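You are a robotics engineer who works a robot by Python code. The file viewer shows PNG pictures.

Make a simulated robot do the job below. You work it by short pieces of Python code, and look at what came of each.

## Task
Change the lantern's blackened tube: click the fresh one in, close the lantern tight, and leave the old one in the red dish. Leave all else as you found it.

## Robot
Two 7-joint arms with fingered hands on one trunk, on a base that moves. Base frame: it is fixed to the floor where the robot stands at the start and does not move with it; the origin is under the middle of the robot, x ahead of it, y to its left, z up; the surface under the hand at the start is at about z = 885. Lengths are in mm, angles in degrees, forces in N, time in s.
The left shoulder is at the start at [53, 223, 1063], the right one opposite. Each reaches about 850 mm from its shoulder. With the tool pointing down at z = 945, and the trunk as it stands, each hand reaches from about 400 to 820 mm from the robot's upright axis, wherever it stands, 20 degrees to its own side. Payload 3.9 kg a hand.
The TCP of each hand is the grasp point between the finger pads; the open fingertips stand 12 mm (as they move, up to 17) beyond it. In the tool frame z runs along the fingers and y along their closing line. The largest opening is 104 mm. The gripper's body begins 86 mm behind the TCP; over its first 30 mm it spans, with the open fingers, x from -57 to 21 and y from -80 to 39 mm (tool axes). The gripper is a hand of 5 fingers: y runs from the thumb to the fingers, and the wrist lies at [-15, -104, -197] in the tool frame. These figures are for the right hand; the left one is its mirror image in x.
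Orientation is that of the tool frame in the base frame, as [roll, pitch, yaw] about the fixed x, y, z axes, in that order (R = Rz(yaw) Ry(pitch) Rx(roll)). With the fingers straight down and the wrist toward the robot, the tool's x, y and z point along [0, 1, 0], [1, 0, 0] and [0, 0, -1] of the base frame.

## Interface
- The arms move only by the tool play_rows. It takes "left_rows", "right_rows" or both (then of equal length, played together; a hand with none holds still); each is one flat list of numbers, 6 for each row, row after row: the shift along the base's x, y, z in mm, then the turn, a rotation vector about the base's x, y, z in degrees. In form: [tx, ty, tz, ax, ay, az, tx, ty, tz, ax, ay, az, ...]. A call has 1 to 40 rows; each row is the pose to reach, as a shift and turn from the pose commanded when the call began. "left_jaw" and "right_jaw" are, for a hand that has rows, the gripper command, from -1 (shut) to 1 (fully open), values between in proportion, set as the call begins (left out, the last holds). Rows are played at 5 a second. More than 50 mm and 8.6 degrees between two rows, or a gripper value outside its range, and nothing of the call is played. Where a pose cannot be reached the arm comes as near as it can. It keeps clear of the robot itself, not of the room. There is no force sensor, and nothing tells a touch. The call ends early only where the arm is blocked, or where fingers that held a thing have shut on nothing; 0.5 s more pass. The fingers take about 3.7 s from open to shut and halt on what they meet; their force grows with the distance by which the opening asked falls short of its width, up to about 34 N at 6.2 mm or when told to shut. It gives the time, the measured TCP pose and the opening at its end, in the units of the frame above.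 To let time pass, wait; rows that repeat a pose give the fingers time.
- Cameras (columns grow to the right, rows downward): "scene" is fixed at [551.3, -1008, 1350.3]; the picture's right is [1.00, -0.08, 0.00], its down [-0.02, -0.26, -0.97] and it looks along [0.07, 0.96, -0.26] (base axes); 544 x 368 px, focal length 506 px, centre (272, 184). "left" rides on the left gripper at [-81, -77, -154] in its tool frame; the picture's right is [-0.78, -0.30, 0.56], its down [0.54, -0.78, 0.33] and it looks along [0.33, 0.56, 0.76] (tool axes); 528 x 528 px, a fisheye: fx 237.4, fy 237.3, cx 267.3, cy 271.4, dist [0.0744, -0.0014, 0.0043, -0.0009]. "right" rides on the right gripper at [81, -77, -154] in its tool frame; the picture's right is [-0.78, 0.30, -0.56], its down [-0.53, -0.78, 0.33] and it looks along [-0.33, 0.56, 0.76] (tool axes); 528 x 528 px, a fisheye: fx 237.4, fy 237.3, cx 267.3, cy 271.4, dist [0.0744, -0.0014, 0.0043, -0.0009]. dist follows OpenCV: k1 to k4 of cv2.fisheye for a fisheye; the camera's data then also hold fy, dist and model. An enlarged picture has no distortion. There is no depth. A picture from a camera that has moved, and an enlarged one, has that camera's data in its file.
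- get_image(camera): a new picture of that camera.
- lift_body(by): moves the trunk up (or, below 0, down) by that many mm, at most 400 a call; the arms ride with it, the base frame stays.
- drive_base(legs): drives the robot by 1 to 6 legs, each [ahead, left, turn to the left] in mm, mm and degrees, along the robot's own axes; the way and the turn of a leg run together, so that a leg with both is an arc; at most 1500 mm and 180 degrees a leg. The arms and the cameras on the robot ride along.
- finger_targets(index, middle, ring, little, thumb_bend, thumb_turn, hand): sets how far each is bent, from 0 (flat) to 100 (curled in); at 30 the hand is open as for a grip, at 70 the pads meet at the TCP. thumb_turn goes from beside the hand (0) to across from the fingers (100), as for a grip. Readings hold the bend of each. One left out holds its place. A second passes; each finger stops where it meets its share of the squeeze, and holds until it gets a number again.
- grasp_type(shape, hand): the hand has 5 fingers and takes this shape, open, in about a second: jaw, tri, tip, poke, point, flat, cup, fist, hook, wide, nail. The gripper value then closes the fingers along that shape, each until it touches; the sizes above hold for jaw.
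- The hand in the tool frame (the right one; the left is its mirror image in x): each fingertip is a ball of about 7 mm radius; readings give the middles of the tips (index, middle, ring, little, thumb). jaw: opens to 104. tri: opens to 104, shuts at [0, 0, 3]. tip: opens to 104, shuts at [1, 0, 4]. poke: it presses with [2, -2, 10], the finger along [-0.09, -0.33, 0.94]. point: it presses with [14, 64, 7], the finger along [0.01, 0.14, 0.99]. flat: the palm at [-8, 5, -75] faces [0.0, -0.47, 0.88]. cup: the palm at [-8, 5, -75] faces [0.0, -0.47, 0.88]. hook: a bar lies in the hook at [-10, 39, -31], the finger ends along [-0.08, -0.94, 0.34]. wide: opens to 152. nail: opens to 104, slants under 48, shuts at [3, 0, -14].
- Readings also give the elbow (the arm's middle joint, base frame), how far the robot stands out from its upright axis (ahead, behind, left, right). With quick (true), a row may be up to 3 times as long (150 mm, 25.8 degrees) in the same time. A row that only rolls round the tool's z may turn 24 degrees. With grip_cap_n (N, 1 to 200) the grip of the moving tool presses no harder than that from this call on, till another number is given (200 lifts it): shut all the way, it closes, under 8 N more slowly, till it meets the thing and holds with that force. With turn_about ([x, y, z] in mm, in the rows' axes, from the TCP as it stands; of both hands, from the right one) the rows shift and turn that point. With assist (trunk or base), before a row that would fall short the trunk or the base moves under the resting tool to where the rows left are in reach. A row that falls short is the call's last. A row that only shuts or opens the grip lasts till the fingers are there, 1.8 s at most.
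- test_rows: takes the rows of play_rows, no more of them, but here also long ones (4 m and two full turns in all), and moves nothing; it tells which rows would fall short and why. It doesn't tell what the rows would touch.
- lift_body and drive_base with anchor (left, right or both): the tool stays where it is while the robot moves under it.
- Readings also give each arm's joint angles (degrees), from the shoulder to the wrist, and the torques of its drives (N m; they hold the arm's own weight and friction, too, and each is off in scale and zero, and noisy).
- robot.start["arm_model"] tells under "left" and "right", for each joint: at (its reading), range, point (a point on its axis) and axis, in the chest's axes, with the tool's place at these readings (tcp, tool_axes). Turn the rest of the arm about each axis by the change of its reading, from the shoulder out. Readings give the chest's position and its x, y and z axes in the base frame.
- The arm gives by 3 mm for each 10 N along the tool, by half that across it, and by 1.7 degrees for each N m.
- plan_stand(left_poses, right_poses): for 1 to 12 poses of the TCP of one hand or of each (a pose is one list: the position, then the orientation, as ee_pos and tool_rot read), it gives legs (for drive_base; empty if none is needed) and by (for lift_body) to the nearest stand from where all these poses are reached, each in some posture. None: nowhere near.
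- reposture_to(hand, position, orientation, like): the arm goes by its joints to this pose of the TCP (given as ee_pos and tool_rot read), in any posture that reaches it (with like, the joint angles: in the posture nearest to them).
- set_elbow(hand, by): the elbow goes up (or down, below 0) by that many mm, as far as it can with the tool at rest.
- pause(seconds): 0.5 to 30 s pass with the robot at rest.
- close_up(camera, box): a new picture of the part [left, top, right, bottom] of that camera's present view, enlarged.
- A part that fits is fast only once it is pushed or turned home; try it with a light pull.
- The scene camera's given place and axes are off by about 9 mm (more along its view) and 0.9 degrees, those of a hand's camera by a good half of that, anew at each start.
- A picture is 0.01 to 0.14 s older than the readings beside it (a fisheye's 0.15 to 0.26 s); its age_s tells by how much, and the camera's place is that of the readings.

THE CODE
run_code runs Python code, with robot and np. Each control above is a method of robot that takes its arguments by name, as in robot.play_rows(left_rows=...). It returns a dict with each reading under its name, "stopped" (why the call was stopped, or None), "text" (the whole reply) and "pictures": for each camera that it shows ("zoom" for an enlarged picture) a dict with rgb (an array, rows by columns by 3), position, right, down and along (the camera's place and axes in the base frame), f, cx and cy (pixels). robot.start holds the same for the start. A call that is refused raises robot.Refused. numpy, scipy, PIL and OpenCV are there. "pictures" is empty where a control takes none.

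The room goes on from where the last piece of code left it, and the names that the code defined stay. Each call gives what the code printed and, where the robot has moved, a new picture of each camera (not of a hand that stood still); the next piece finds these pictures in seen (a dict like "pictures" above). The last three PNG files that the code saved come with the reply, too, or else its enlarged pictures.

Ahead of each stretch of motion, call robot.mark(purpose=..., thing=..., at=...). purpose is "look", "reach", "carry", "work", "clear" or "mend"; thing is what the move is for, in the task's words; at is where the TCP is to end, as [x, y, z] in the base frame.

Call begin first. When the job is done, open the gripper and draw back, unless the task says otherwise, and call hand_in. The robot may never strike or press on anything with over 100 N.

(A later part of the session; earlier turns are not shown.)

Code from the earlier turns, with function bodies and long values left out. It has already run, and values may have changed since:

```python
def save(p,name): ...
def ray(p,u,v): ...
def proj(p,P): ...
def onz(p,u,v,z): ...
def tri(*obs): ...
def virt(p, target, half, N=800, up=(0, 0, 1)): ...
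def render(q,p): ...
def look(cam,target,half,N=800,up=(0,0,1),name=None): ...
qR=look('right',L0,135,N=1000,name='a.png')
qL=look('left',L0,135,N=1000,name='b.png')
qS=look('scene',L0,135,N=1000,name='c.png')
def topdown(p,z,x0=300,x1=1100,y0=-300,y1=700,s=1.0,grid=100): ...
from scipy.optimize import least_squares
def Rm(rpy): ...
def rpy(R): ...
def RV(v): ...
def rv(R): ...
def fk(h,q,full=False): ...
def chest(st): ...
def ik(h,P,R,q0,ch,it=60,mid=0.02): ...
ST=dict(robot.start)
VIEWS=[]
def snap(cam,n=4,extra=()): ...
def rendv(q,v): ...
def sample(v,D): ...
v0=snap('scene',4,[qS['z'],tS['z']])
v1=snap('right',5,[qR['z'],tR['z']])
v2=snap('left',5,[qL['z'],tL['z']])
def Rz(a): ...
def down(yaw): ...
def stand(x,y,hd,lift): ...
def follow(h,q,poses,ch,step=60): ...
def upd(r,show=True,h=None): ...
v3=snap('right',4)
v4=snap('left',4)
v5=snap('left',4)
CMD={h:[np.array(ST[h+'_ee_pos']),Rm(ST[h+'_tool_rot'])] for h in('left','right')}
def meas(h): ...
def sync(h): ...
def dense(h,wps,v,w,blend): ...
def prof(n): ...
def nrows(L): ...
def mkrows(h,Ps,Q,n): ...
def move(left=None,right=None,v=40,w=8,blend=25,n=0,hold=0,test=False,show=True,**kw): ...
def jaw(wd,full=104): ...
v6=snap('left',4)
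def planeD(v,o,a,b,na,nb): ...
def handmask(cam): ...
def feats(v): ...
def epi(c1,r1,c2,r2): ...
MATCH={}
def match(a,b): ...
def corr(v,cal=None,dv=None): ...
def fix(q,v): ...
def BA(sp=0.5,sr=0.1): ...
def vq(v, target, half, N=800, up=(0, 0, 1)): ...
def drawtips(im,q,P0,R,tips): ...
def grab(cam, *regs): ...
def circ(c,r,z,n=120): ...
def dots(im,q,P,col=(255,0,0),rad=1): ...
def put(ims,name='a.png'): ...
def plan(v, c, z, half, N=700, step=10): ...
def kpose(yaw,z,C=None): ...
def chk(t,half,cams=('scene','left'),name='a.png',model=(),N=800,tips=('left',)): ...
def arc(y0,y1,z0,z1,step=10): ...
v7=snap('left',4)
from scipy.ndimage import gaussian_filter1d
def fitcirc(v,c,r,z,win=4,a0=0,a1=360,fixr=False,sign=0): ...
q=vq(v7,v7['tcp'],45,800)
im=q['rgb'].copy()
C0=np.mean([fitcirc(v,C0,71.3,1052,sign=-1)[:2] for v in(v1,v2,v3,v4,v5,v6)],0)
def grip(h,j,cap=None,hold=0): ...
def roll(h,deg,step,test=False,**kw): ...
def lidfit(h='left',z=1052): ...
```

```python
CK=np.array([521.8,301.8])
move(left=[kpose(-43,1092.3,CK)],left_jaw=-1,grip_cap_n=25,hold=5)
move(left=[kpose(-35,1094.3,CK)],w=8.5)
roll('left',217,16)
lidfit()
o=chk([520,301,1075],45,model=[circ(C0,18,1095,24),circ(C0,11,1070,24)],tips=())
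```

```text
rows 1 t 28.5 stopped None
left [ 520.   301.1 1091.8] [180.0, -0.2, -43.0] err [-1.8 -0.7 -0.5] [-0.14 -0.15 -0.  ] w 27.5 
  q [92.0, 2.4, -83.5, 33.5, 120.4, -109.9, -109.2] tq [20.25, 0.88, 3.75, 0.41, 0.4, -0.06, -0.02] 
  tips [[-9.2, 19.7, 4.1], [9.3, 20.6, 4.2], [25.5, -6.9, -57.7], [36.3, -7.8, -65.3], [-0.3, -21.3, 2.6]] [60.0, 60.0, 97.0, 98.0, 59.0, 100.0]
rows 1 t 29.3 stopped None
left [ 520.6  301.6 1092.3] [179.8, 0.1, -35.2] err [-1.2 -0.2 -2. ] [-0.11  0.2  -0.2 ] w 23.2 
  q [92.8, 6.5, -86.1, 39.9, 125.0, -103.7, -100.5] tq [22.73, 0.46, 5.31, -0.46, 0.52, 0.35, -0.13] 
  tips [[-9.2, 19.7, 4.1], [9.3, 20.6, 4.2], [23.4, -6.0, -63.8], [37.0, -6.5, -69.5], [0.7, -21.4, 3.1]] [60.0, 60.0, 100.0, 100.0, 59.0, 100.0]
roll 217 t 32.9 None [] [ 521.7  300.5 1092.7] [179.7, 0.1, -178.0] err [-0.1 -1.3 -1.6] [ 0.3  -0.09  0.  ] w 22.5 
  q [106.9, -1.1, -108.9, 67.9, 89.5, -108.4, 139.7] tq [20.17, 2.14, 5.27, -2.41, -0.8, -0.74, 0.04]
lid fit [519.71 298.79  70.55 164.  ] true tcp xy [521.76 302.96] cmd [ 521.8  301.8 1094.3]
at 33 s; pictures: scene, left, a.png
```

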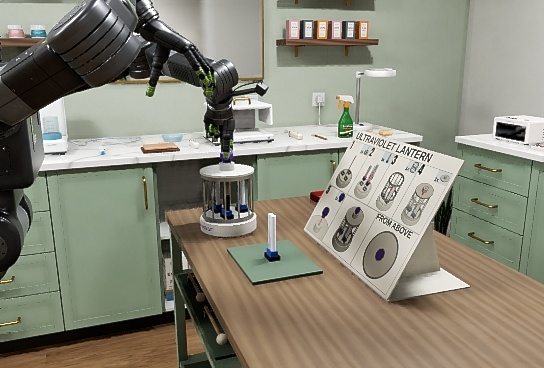

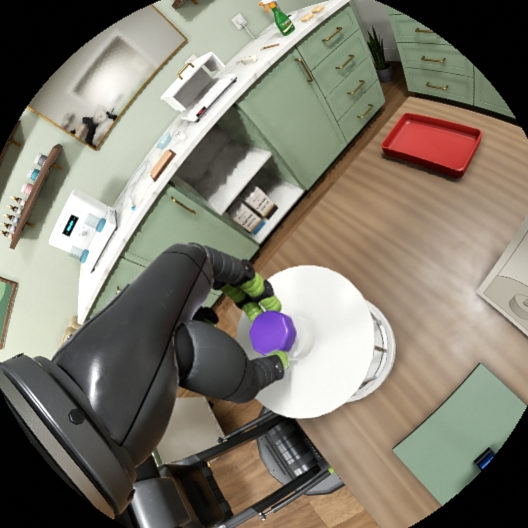

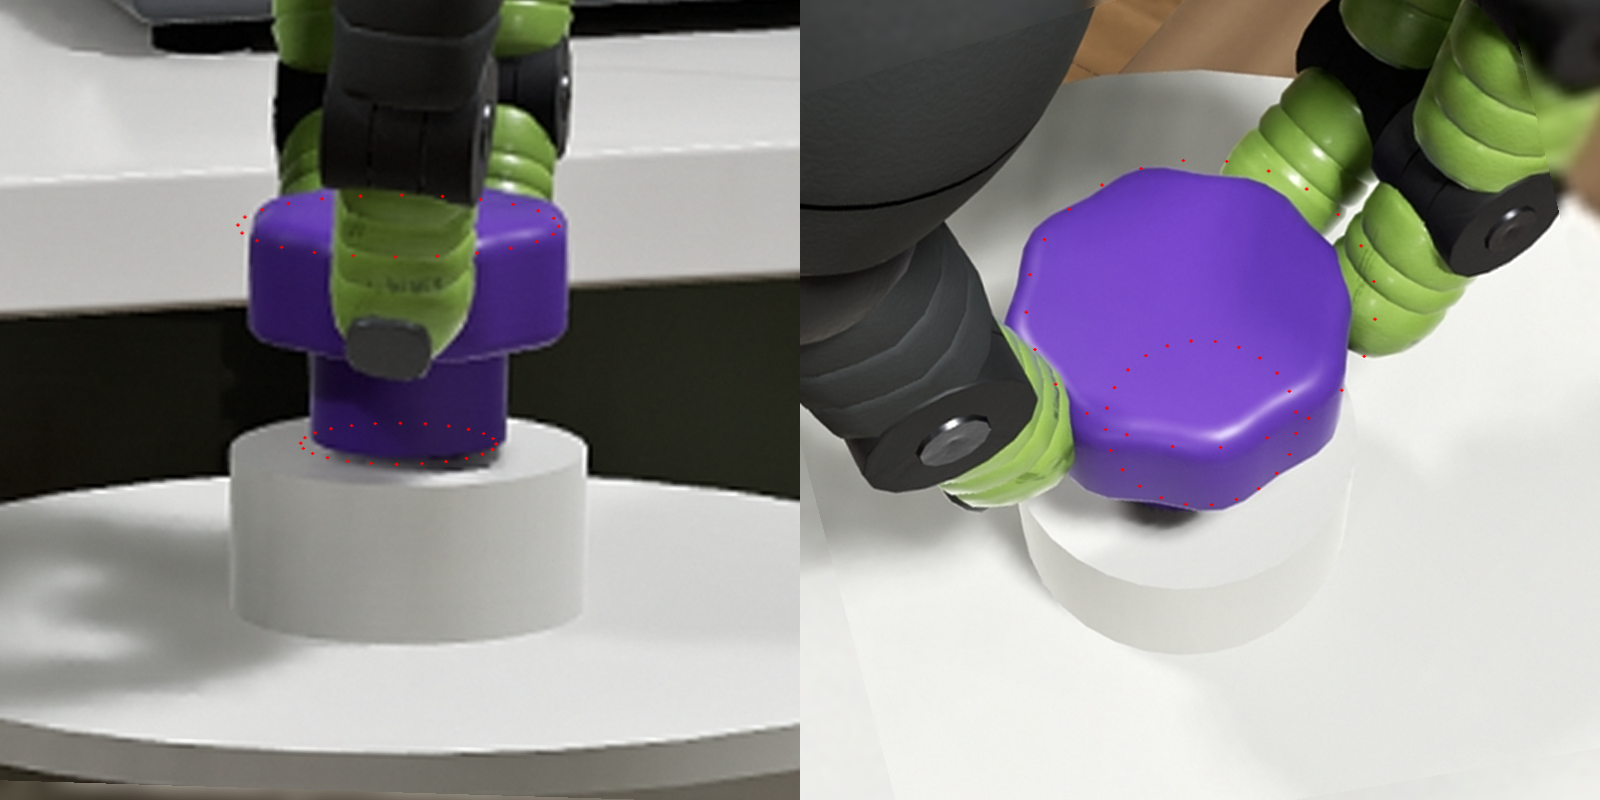

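```python
def knobz(q=None):
    if q is None:q=vq(grab('scene',([520,301,1075],45)),[520,301,1075],45,800)
    im=q['rgb'].astype(float);pur=(im[...,2]-im[...,1]>45)&(im[...,1]<70)&(im[...,0]>im[...,1])
    col=pur[:,385:430].mean(1)>.5;vb=np.where(col)[0].max()
    row=pur[vb-55:vb-35].mean(0)>.5;us=np.where(row)[0]
    print('stem bottom px',vb,'rise',round((466-vb)*90/800/0.98,2),'centre px',us.mean());return (466-vb)*90/800/0.98
knobz(o['scene'])
TURN=405
def unstroke(z):
    global TURN
    move(left=[kpose(182,z,CK)],left_jaw=jaw(56),hold=4,show=False)
    roll('left',-225,22)
    move(left=[(None,None)],left_jaw=-1,grip_cap_n=25,show=False)
    move(left=[kpose(-35,z+2,CK)],w=8.5,show=False)
    roll('left',217,16);TURN+=225
    o=chk([520,301,1075],45,model=[circ(C0,18,1095,24),circ(C0,11,1070,24)],tips=());print(TURN);return knobz(o['scene'])
unstroke(1093.3)
```

```text
stem bottom px 453 rise 1.49 centre px 415.78985507246375
rows 1 t 35.0 stopped None
roll -225 t 38.1 None [] [ 520.6  299.  1093.6] [179.6, -0.1, -43.2] err [-1.2 -2.8  0.3] [-0.36  0.2  -0.2 ] w 56.1 
  q [93.1, 1.8, -86.7, 32.1, 123.7, -109.8, -110.1] tq [20.96, 0.47, 3.7, 0.34, 0.58, -0.29, -0.04]
rows 1 t 40.0 stopped None
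rows 1 t 40.8 stopped None
roll 217 t 44.4 None [] [ 519.9  300.2 1095.1] [179.8, -0.1, -178.2] err [-1.9 -1.6 -0.2] [ 0.2   0.11 -0.2 ] w 20.5 
  q [109.3, -2.0, -112.8, 67.9, 93.4, -105.5, 139.4] tq [19.16, 1.2, 5.04, -3.82, -1.17, 0.22, 0.21]
630
stem bottom px 447 rise 2.18 centre px 414.6054421768707
at 44 s; pictures: scene, a.png
```

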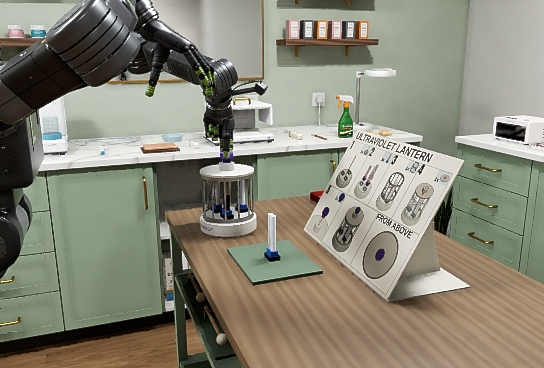

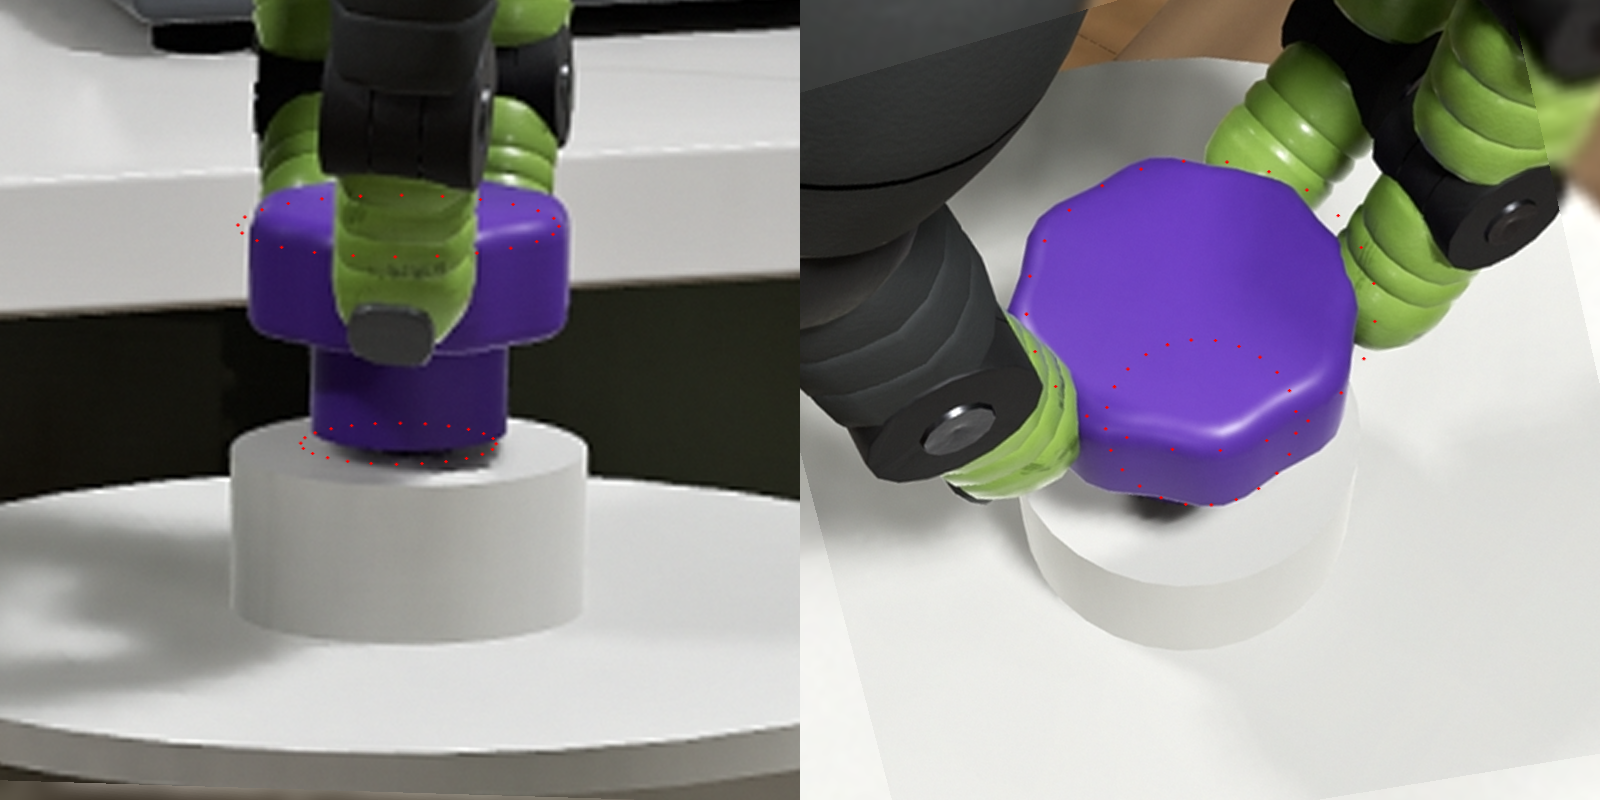

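```python
CK=np.array([521.3,301.8])
unstroke(1094.0)
```

```text
rows 1 t 45.8 stopped None
roll -225 t 48.9 None [] [ 519.6  299.4 1093.3] [179.5, 0.1, -43.2] err [-1.7 -2.4 -0.7] [-0.3   0.41 -0.2 ] w 56.3 
  q [93.2, 2.4, -87.1, 32.8, 124.1, -109.5, -109.9] tq [20.9, -0.38, 3.45, -0.19, 0.57, -0.23, 0.01]
rows 1 t 51.7 stopped None
rows 1 t 52.5 stopped None
roll 217 t 56.2 None [] [ 521.6  300.7 1094.7] [-180.0, -0.1, -177.8] err [ 0.3 -1.1 -1.3] [-0.   0.1  0.2] w 22.2 
  q [110.0, -2.3, -113.7, 67.4, 94.6, -105.1, 139.2] tq [20.12, 2.02, 4.43, -3.82, -1.15, -0.74, 0.03]
855
stem bottom px 440 rise 2.98 centre px 415.38926174496646
at 56 s; pictures: scene, a.png
```

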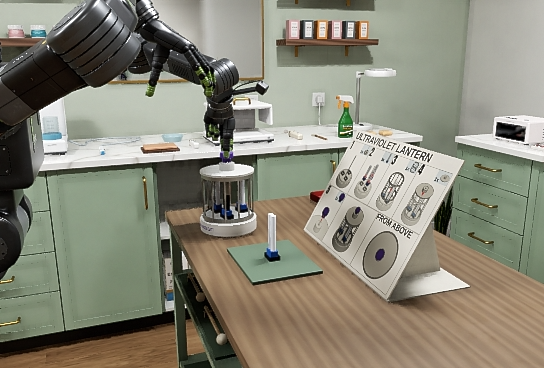

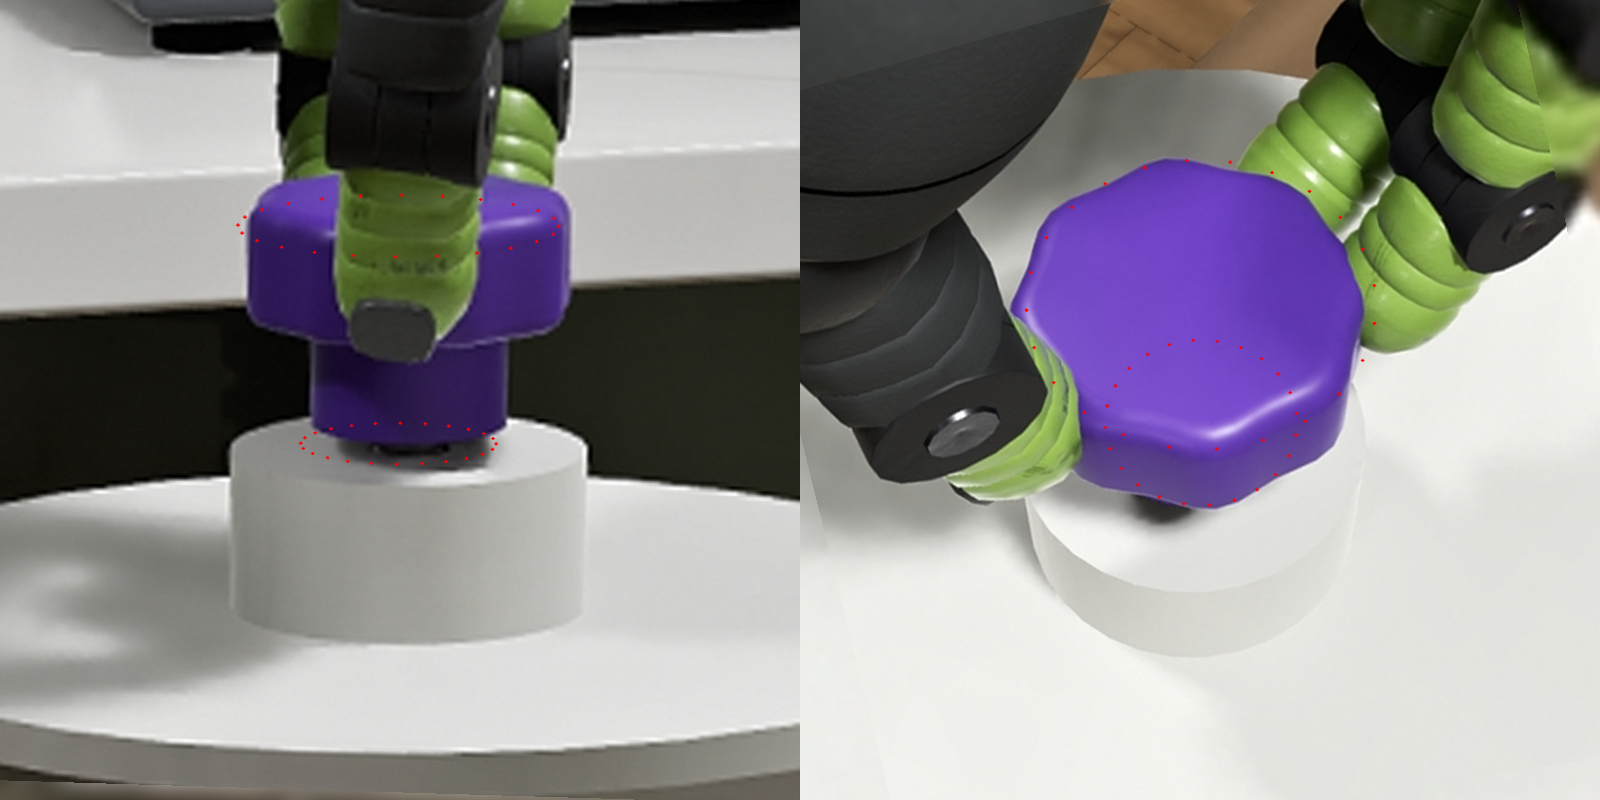

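```python
z=unstroke(1094.8)
print('expected',TURN/360*1.25)
```

```text
rows 1 t 57.8 stopped None
roll -225 t 60.9 None [] [ 520.8  299.6 1094.6] [179.6, 0.0, -43.2] err [-0.5 -2.2 -0.2] [-0.29  0.27 -0.2 ] w 56.6 
  q [92.7, 1.8, -85.2, 31.9, 122.0, -110.3, -110.0] tq [20.9, -0.41, 3.34, 0.16, 0.55, -0.25, -0.01]
rows 1 t 62.8 stopped None
rows 1 t 63.6 stopped None
roll 217 t 67.3 None [] [ 521.   301.  1095.2] [179.9, 0.1, -177.9] err [-0.3 -0.8 -1.6] [ 0.1 -0.1  0.1] w 21.8 
  q [108.7, -1.6, -111.4, 68.0, 92.3, -106.6, 139.8] tq [19.6, 2.92, 4.73, -3.54, -1.08, -0.6, 0.05]
1080
stem bottom px 434 rise 3.67 centre px 413.2215568862275
expected 3.75
at 67 s; pictures: scene, a.png
```

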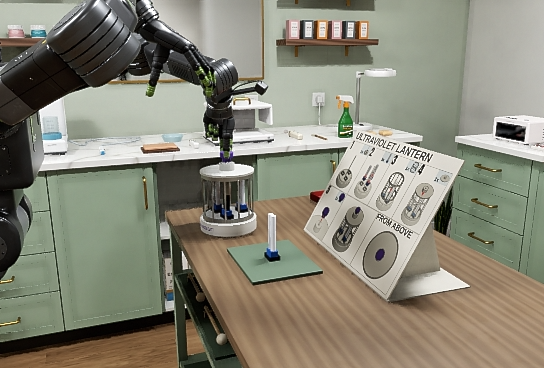

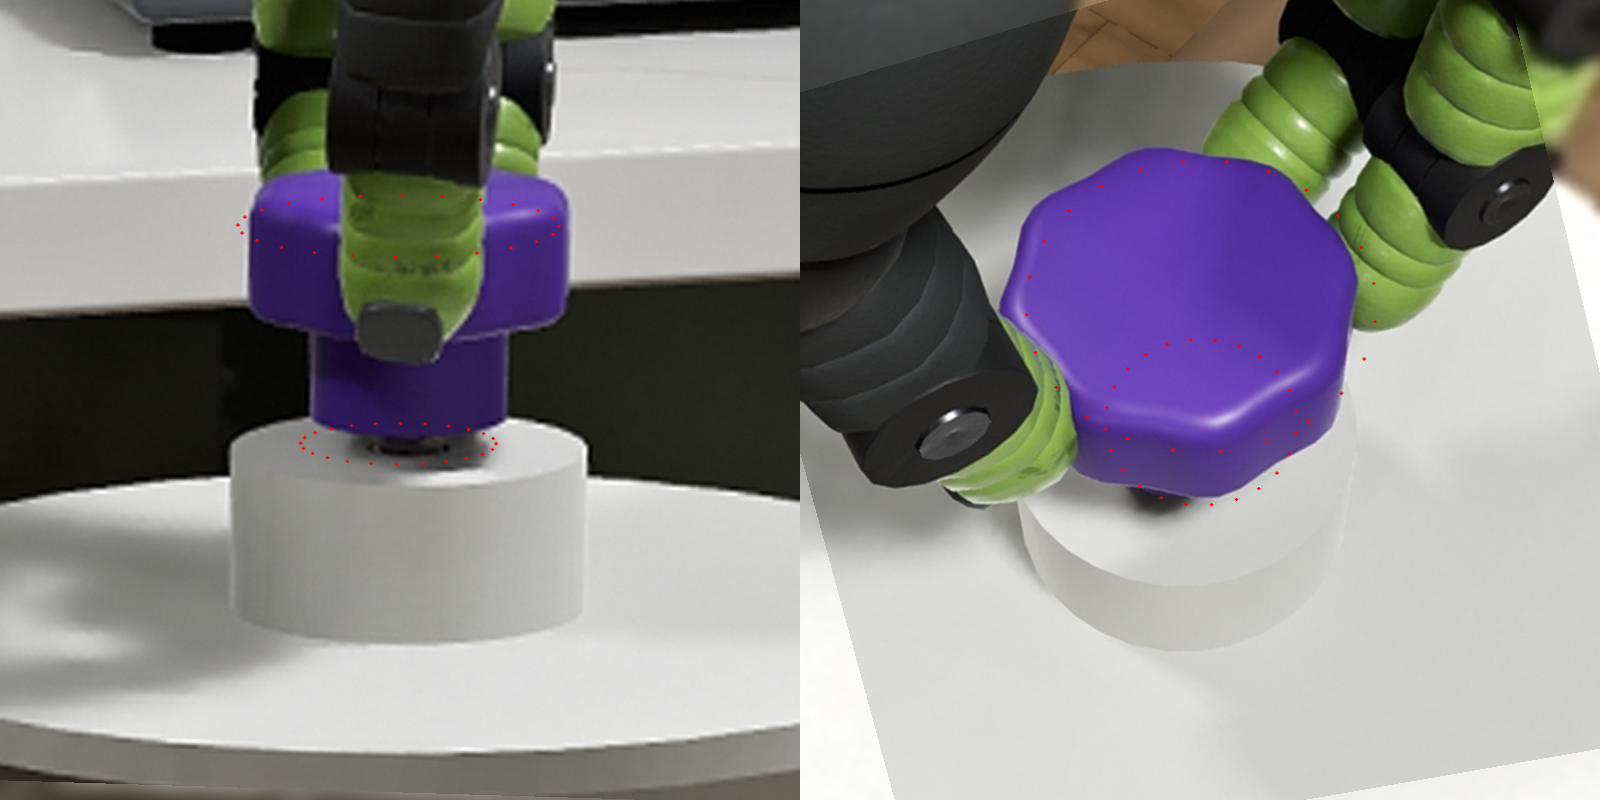

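```python
z=unstroke(1095.8)
print('expected',TURN/360*1.25)
```

```text
rows 1 t 69.5 stopped None
roll -225 t 72.8 None [] [ 520.6  300.3 1095.9] [179.8, -0.2, -42.9] err [-0.7 -1.5  0.1] [-0.28 -0.01  0.1 ] w 56.5 
  q [92.8, 2.4, -84.6, 33.1, 121.8, -109.9, -109.2] tq [20.53, -0.09, 3.91, 0.82, 0.63, -0.26, -0.02]
rows 1 t 74.7 stopped None
rows 1 t 75.3 stopped None
roll 217 t 79.0 None [] [ 520.8  300.6 1098.1] [179.9, -0.2, -178.0] err [-0.5 -1.2  0.3] [ 0.09  0.2  -0.  ] w 20.6 
  q [107.8, -1.4, -110.0, 67.4, 91.0, -107.7, 139.2] tq [17.98, 0.33, 4.97, -2.37, -0.37, -0.06, -0.07]
1305
stem bottom px 426 rise 4.59 centre px 412.42011834319527
expected 4.53125
at 79 s; pictures: scene, a.png
```

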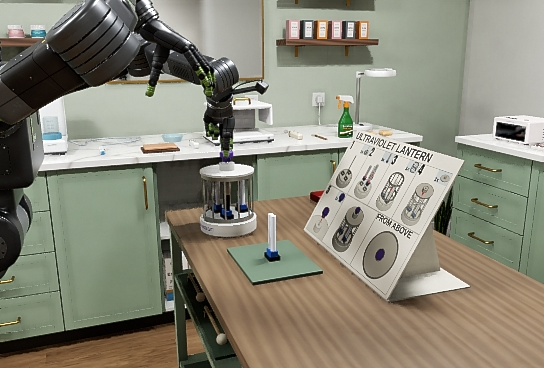

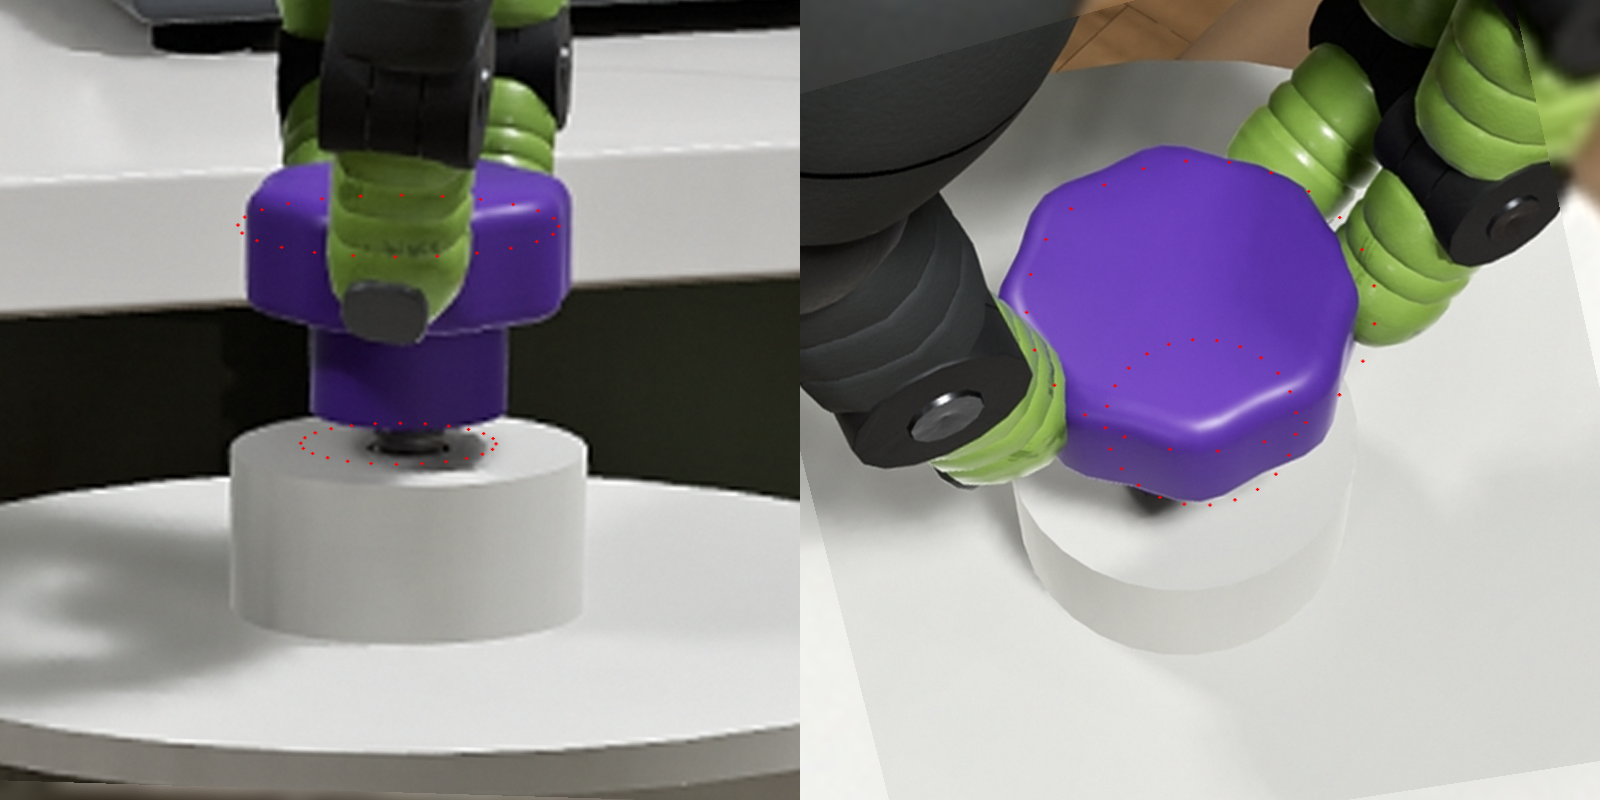

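```python
move(left=[kpose(182,1100.8,CK)],v=3)
o=chk([520,301,1075],45,model=[circ(C0,18,1095,24),circ(C0,11,1070,24)],tips=());knobz(o['scene'])
```

```text
rows 1 t 79.6 stopped None
left [ 520.5  300.6 1098.3] [179.9, -0.4, -178.1] err [-0.8 -1.2 -2.5] [ 0.09  0.4  -0.1 ] w 20.7 
  q [107.9, -1.5, -110.0, 67.5, 91.1, -107.9, 139.1] tq [21.39, 1.25, 6.04, -2.8, -0.72, -0.13, 0.16] 
  tips [[-8.7, 18.1, 4.7], [7.6, 18.8, 4.0], [24.9, -4.6, -66.1], [36.5, -5.1, -71.3], [1.1, -22.8, 3.6]] [61.0, 61.0, 100.0, 100.0, 58.0, 100.0]
stem bottom px 426 rise 4.59 centre px 409.42391304347825
at 80 s; pictures: scene, a.png
```

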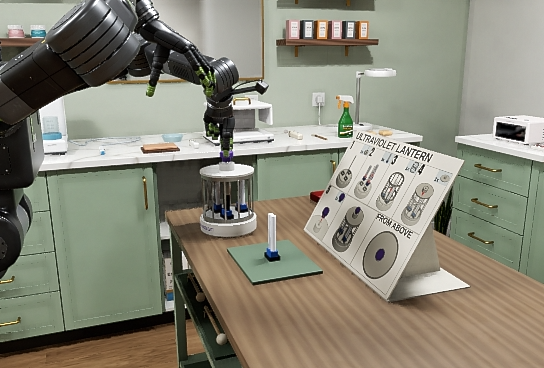

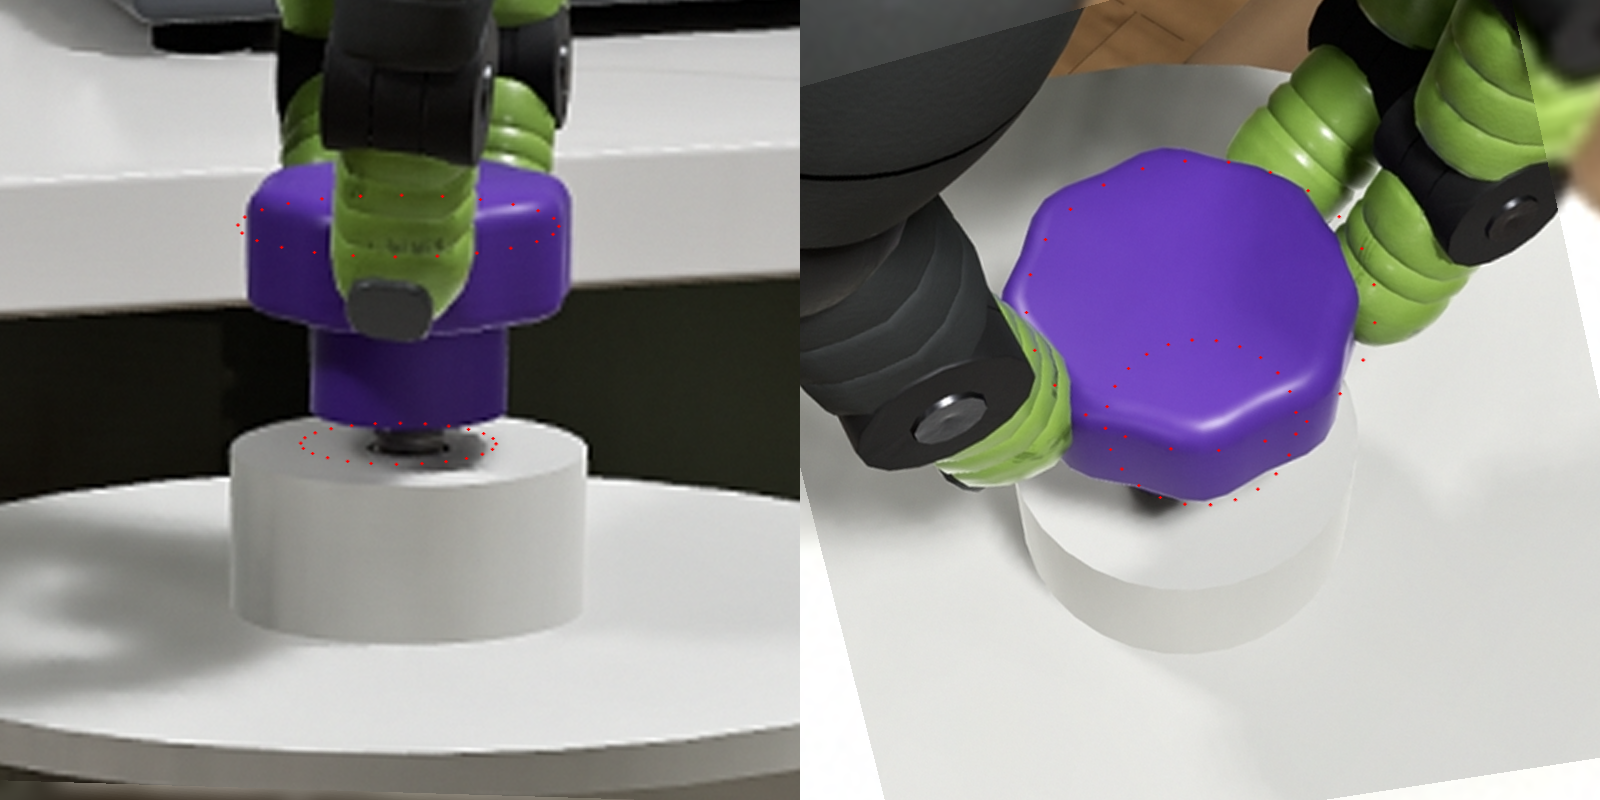

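```python
def unstroke(z,up=2.8):
    global TURN
    move(left=[kpose(182,z,CK)],left_jaw=jaw(56),hold=4,show=False)
    roll('left',-225,22)
    move(left=[(None,None)],left_jaw=-1,grip_cap_n=25,show=False)
    move(left=[kpose(-35,z+up,CK)],w=8.5,show=False)
    roll('left',217,16);TURN+=225
    o=chk([520,301,1075],45,model=[circ(C0,18,1095,24),circ(C0,11,1070,24)],tips=());print(TURN,'expected',TURN/360*1.25);return knobz(o['scene'])
z=unstroke(1096.8)
```

```text
rows 1 t 81.1 stopped None
roll -225 t 84.3 None [] [ 521.5  300.8 1095.2] [179.6, -0.2, -43.1] err [ 0.2 -1.  -1.6] [-0.43  0.13 -0.1 ] w 56.0 
  q [92.5, 2.1, -84.3, 32.4, 121.4, -110.2, -109.6] tq [20.92, -0.34, 3.48, 0.27, 0.54, -0.28, 0.01]
rows 1 t 86.5 stopped None
rows 1 t 87.2 stopped None
roll 217 t 91.0 None [] [ 520.   300.2 1098.7] [-179.9, 0.1, -177.9] err [-1.3 -1.6 -0.9] [-0.1 -0.1  0.1] w 22.0 
  q [109.0, -1.5, -111.1, 67.8, 92.4, -106.8, 139.3] tq [17.96, 1.41, 4.33, -2.79, -0.54, -0.46, -0.09]
1530 expected 5.3125
stem bottom px 417 rise 5.62 centre px 410.2513368983957
at 91 s; pictures: scene, a.png
```

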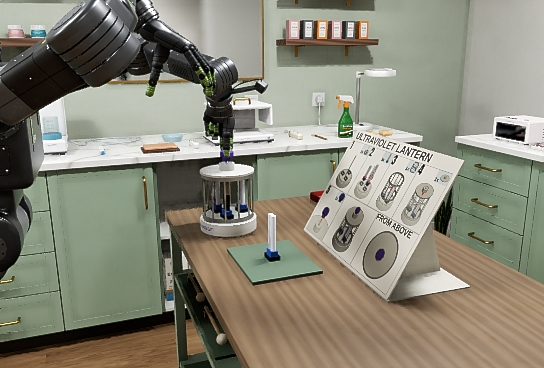

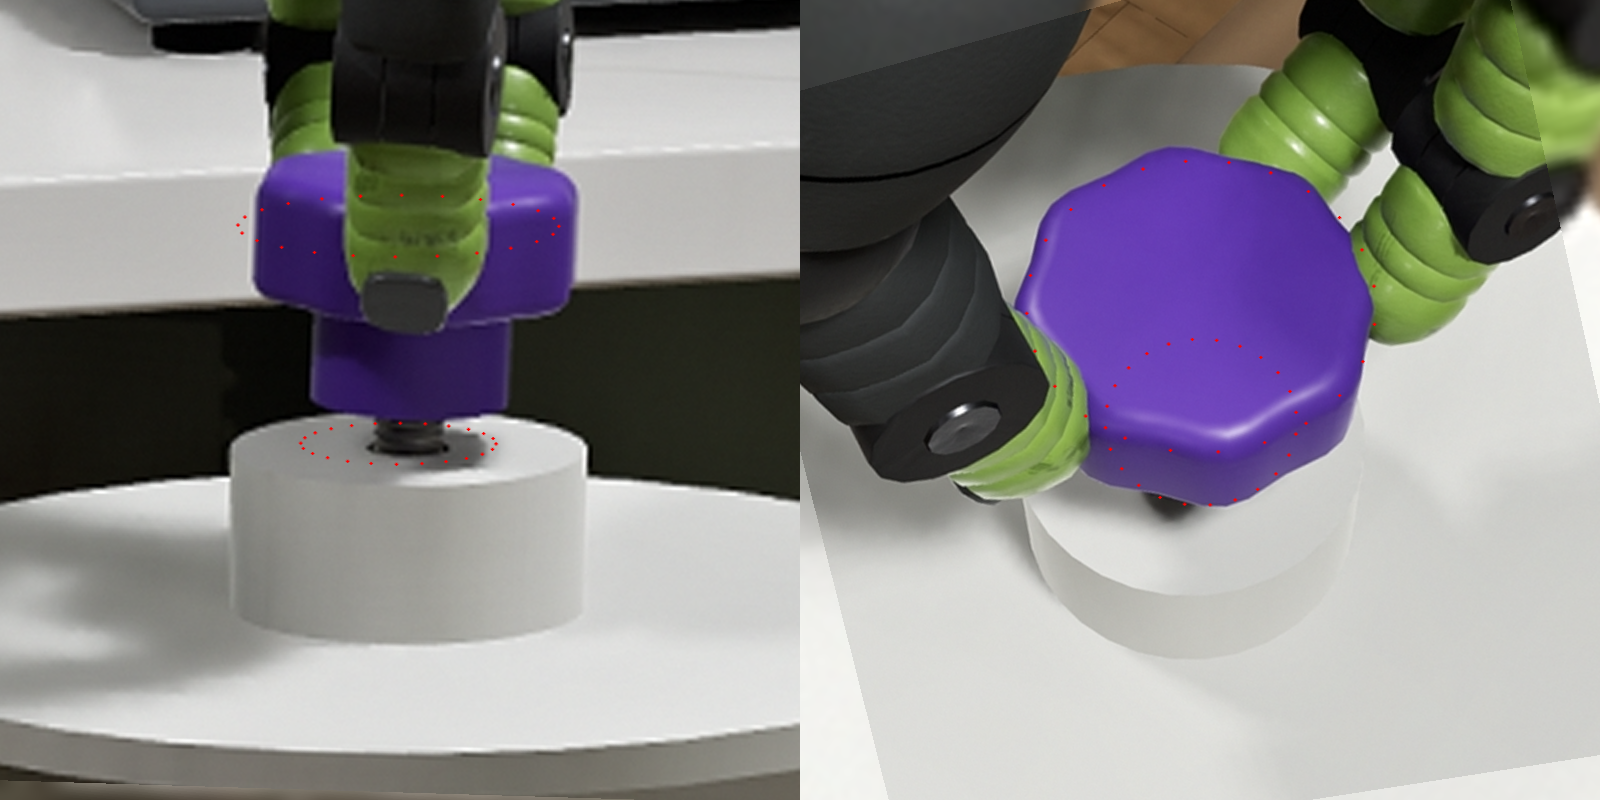

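```python
move(left=[kpose(182,1103.1,CK)],v=4)
o=chk([520,301,1075],45,model=[circ(C0,18,1095,24),circ(C0,11,1070,24)],tips=());knobz(o['scene'])
```

```text
rows 1 t 91.7 stopped None
left [ 520.5  299.2 1101.7] [-179.8, 0.1, -178.2] err [-0.8 -2.6 -1.4] [-0.2  -0.11 -0.2 ] w 22.7 
  q [109.3, -1.5, -110.9, 67.7, 92.5, -107.1, 138.9] tq [17.59, 1.21, 4.46, -2.73, -0.58, -0.49, -0.06] 
  tips [[-9.5, 20.5, 4.2], [8.5, 18.6, 3.7], [24.5, -5.0, -65.4], [36.7, -5.2, -69.2], [0.2, -22.1, 2.6]] [60.0, 60.0, 100.0, 100.0, 59.0, 100.0]
stem bottom px 385 rise 9.3 centre px 412.0
at 92 s; pictures: scene, left, a.png
```

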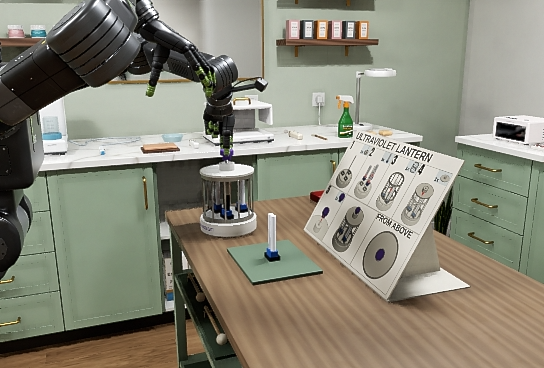

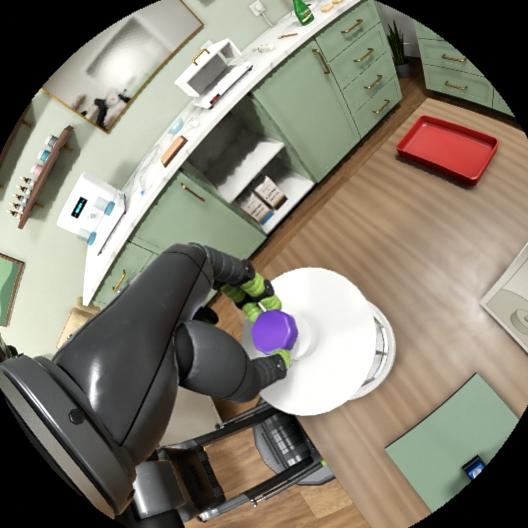

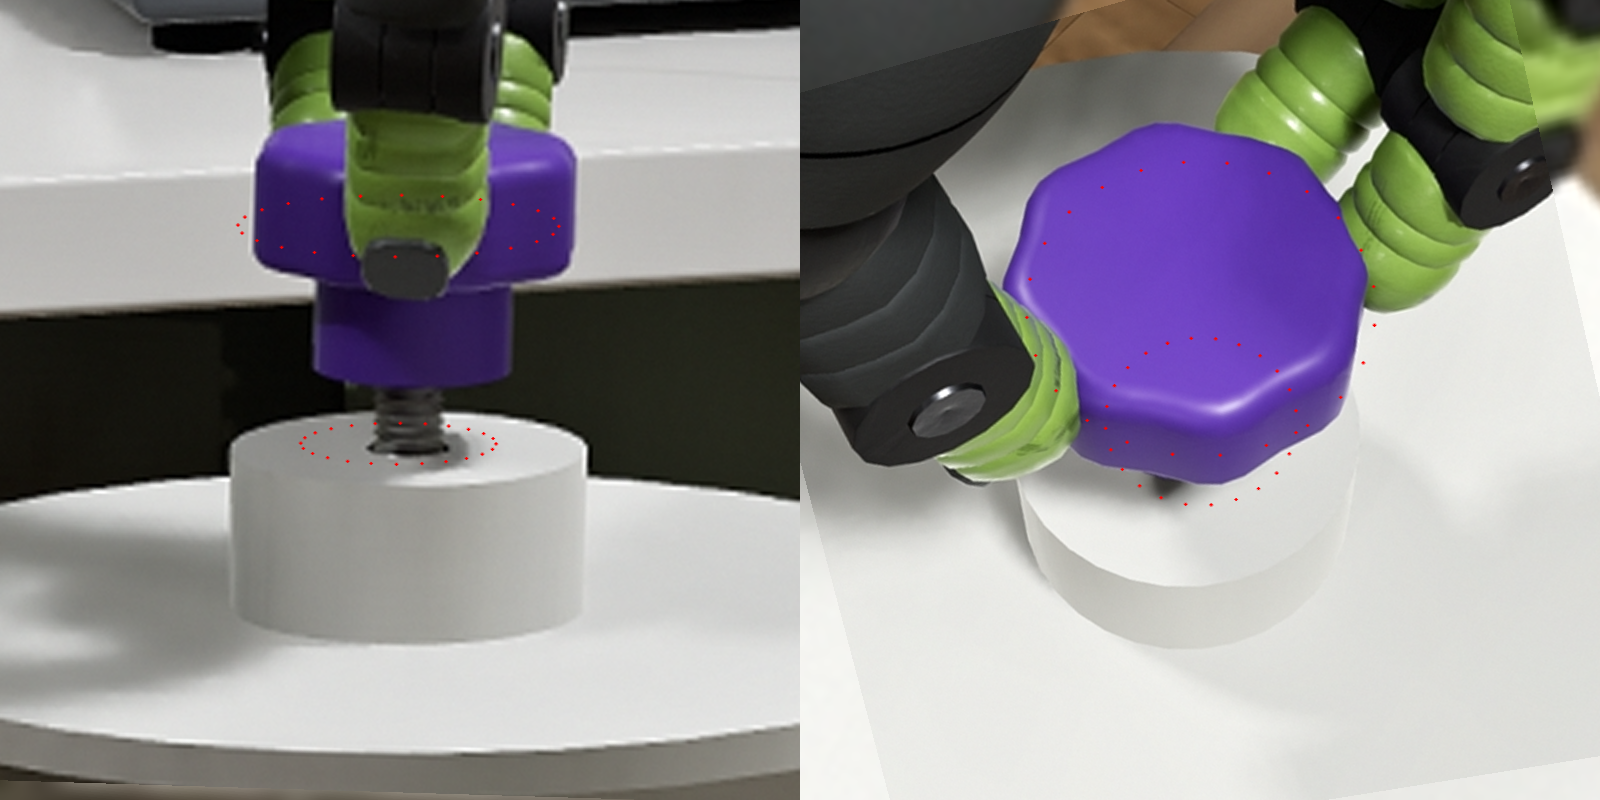

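```python
pts=[]
for (i,j),(a,b) in MATCH.items():
    (c1,Q1),(c2,Q2)=corr(VIEWS[i]),corr(VIEWS[j])
    for r1,r2 in zip(a@Q1.T,b@Q2.T):
        s=np.linalg.lstsq(np.c_[r1,-r2],c2-c1,rcond=None)[0];X1=c1+s[0]*r1;X2=c2+s[1]*r2
        if np.linalg.norm(X1-X2)<1 and r1@r2<.97:pts.append((X1+X2)/2)
pts=np.array(pts);k=(abs(pts[:,2]-886)<12)&(pts[:,0]<750)&(pts[:,0]>380)&(pts[:,1]<550)
print(k.sum(),np.percentile(pts[k,2],[10,25,50,75,90]));k=abs(pts[:,2])<30;print('floor',k.sum(),np.median(pts[k,2]) if k.any() else None)
put([plan(v3,[680,150],887,550,1100,50)],'a.png')
put([plan(v,[862,525],909,130,600,20) for v in(v1,v2,v7)],'b.png')
def TF(x,y): return (Rz(14.5)@[x,y,0])[:2]
print(TF(600,300),TF(640,-290),TF(540,-440))
```

```text
3 [886.66 889.23 893.52 893.62 893.68]
floor 57 -2.884904190795055
[505.77 440.67] [ 692.22 -120.52] [ 632.97 -290.78]
at 92 s; pictures: a.png, b.png
```

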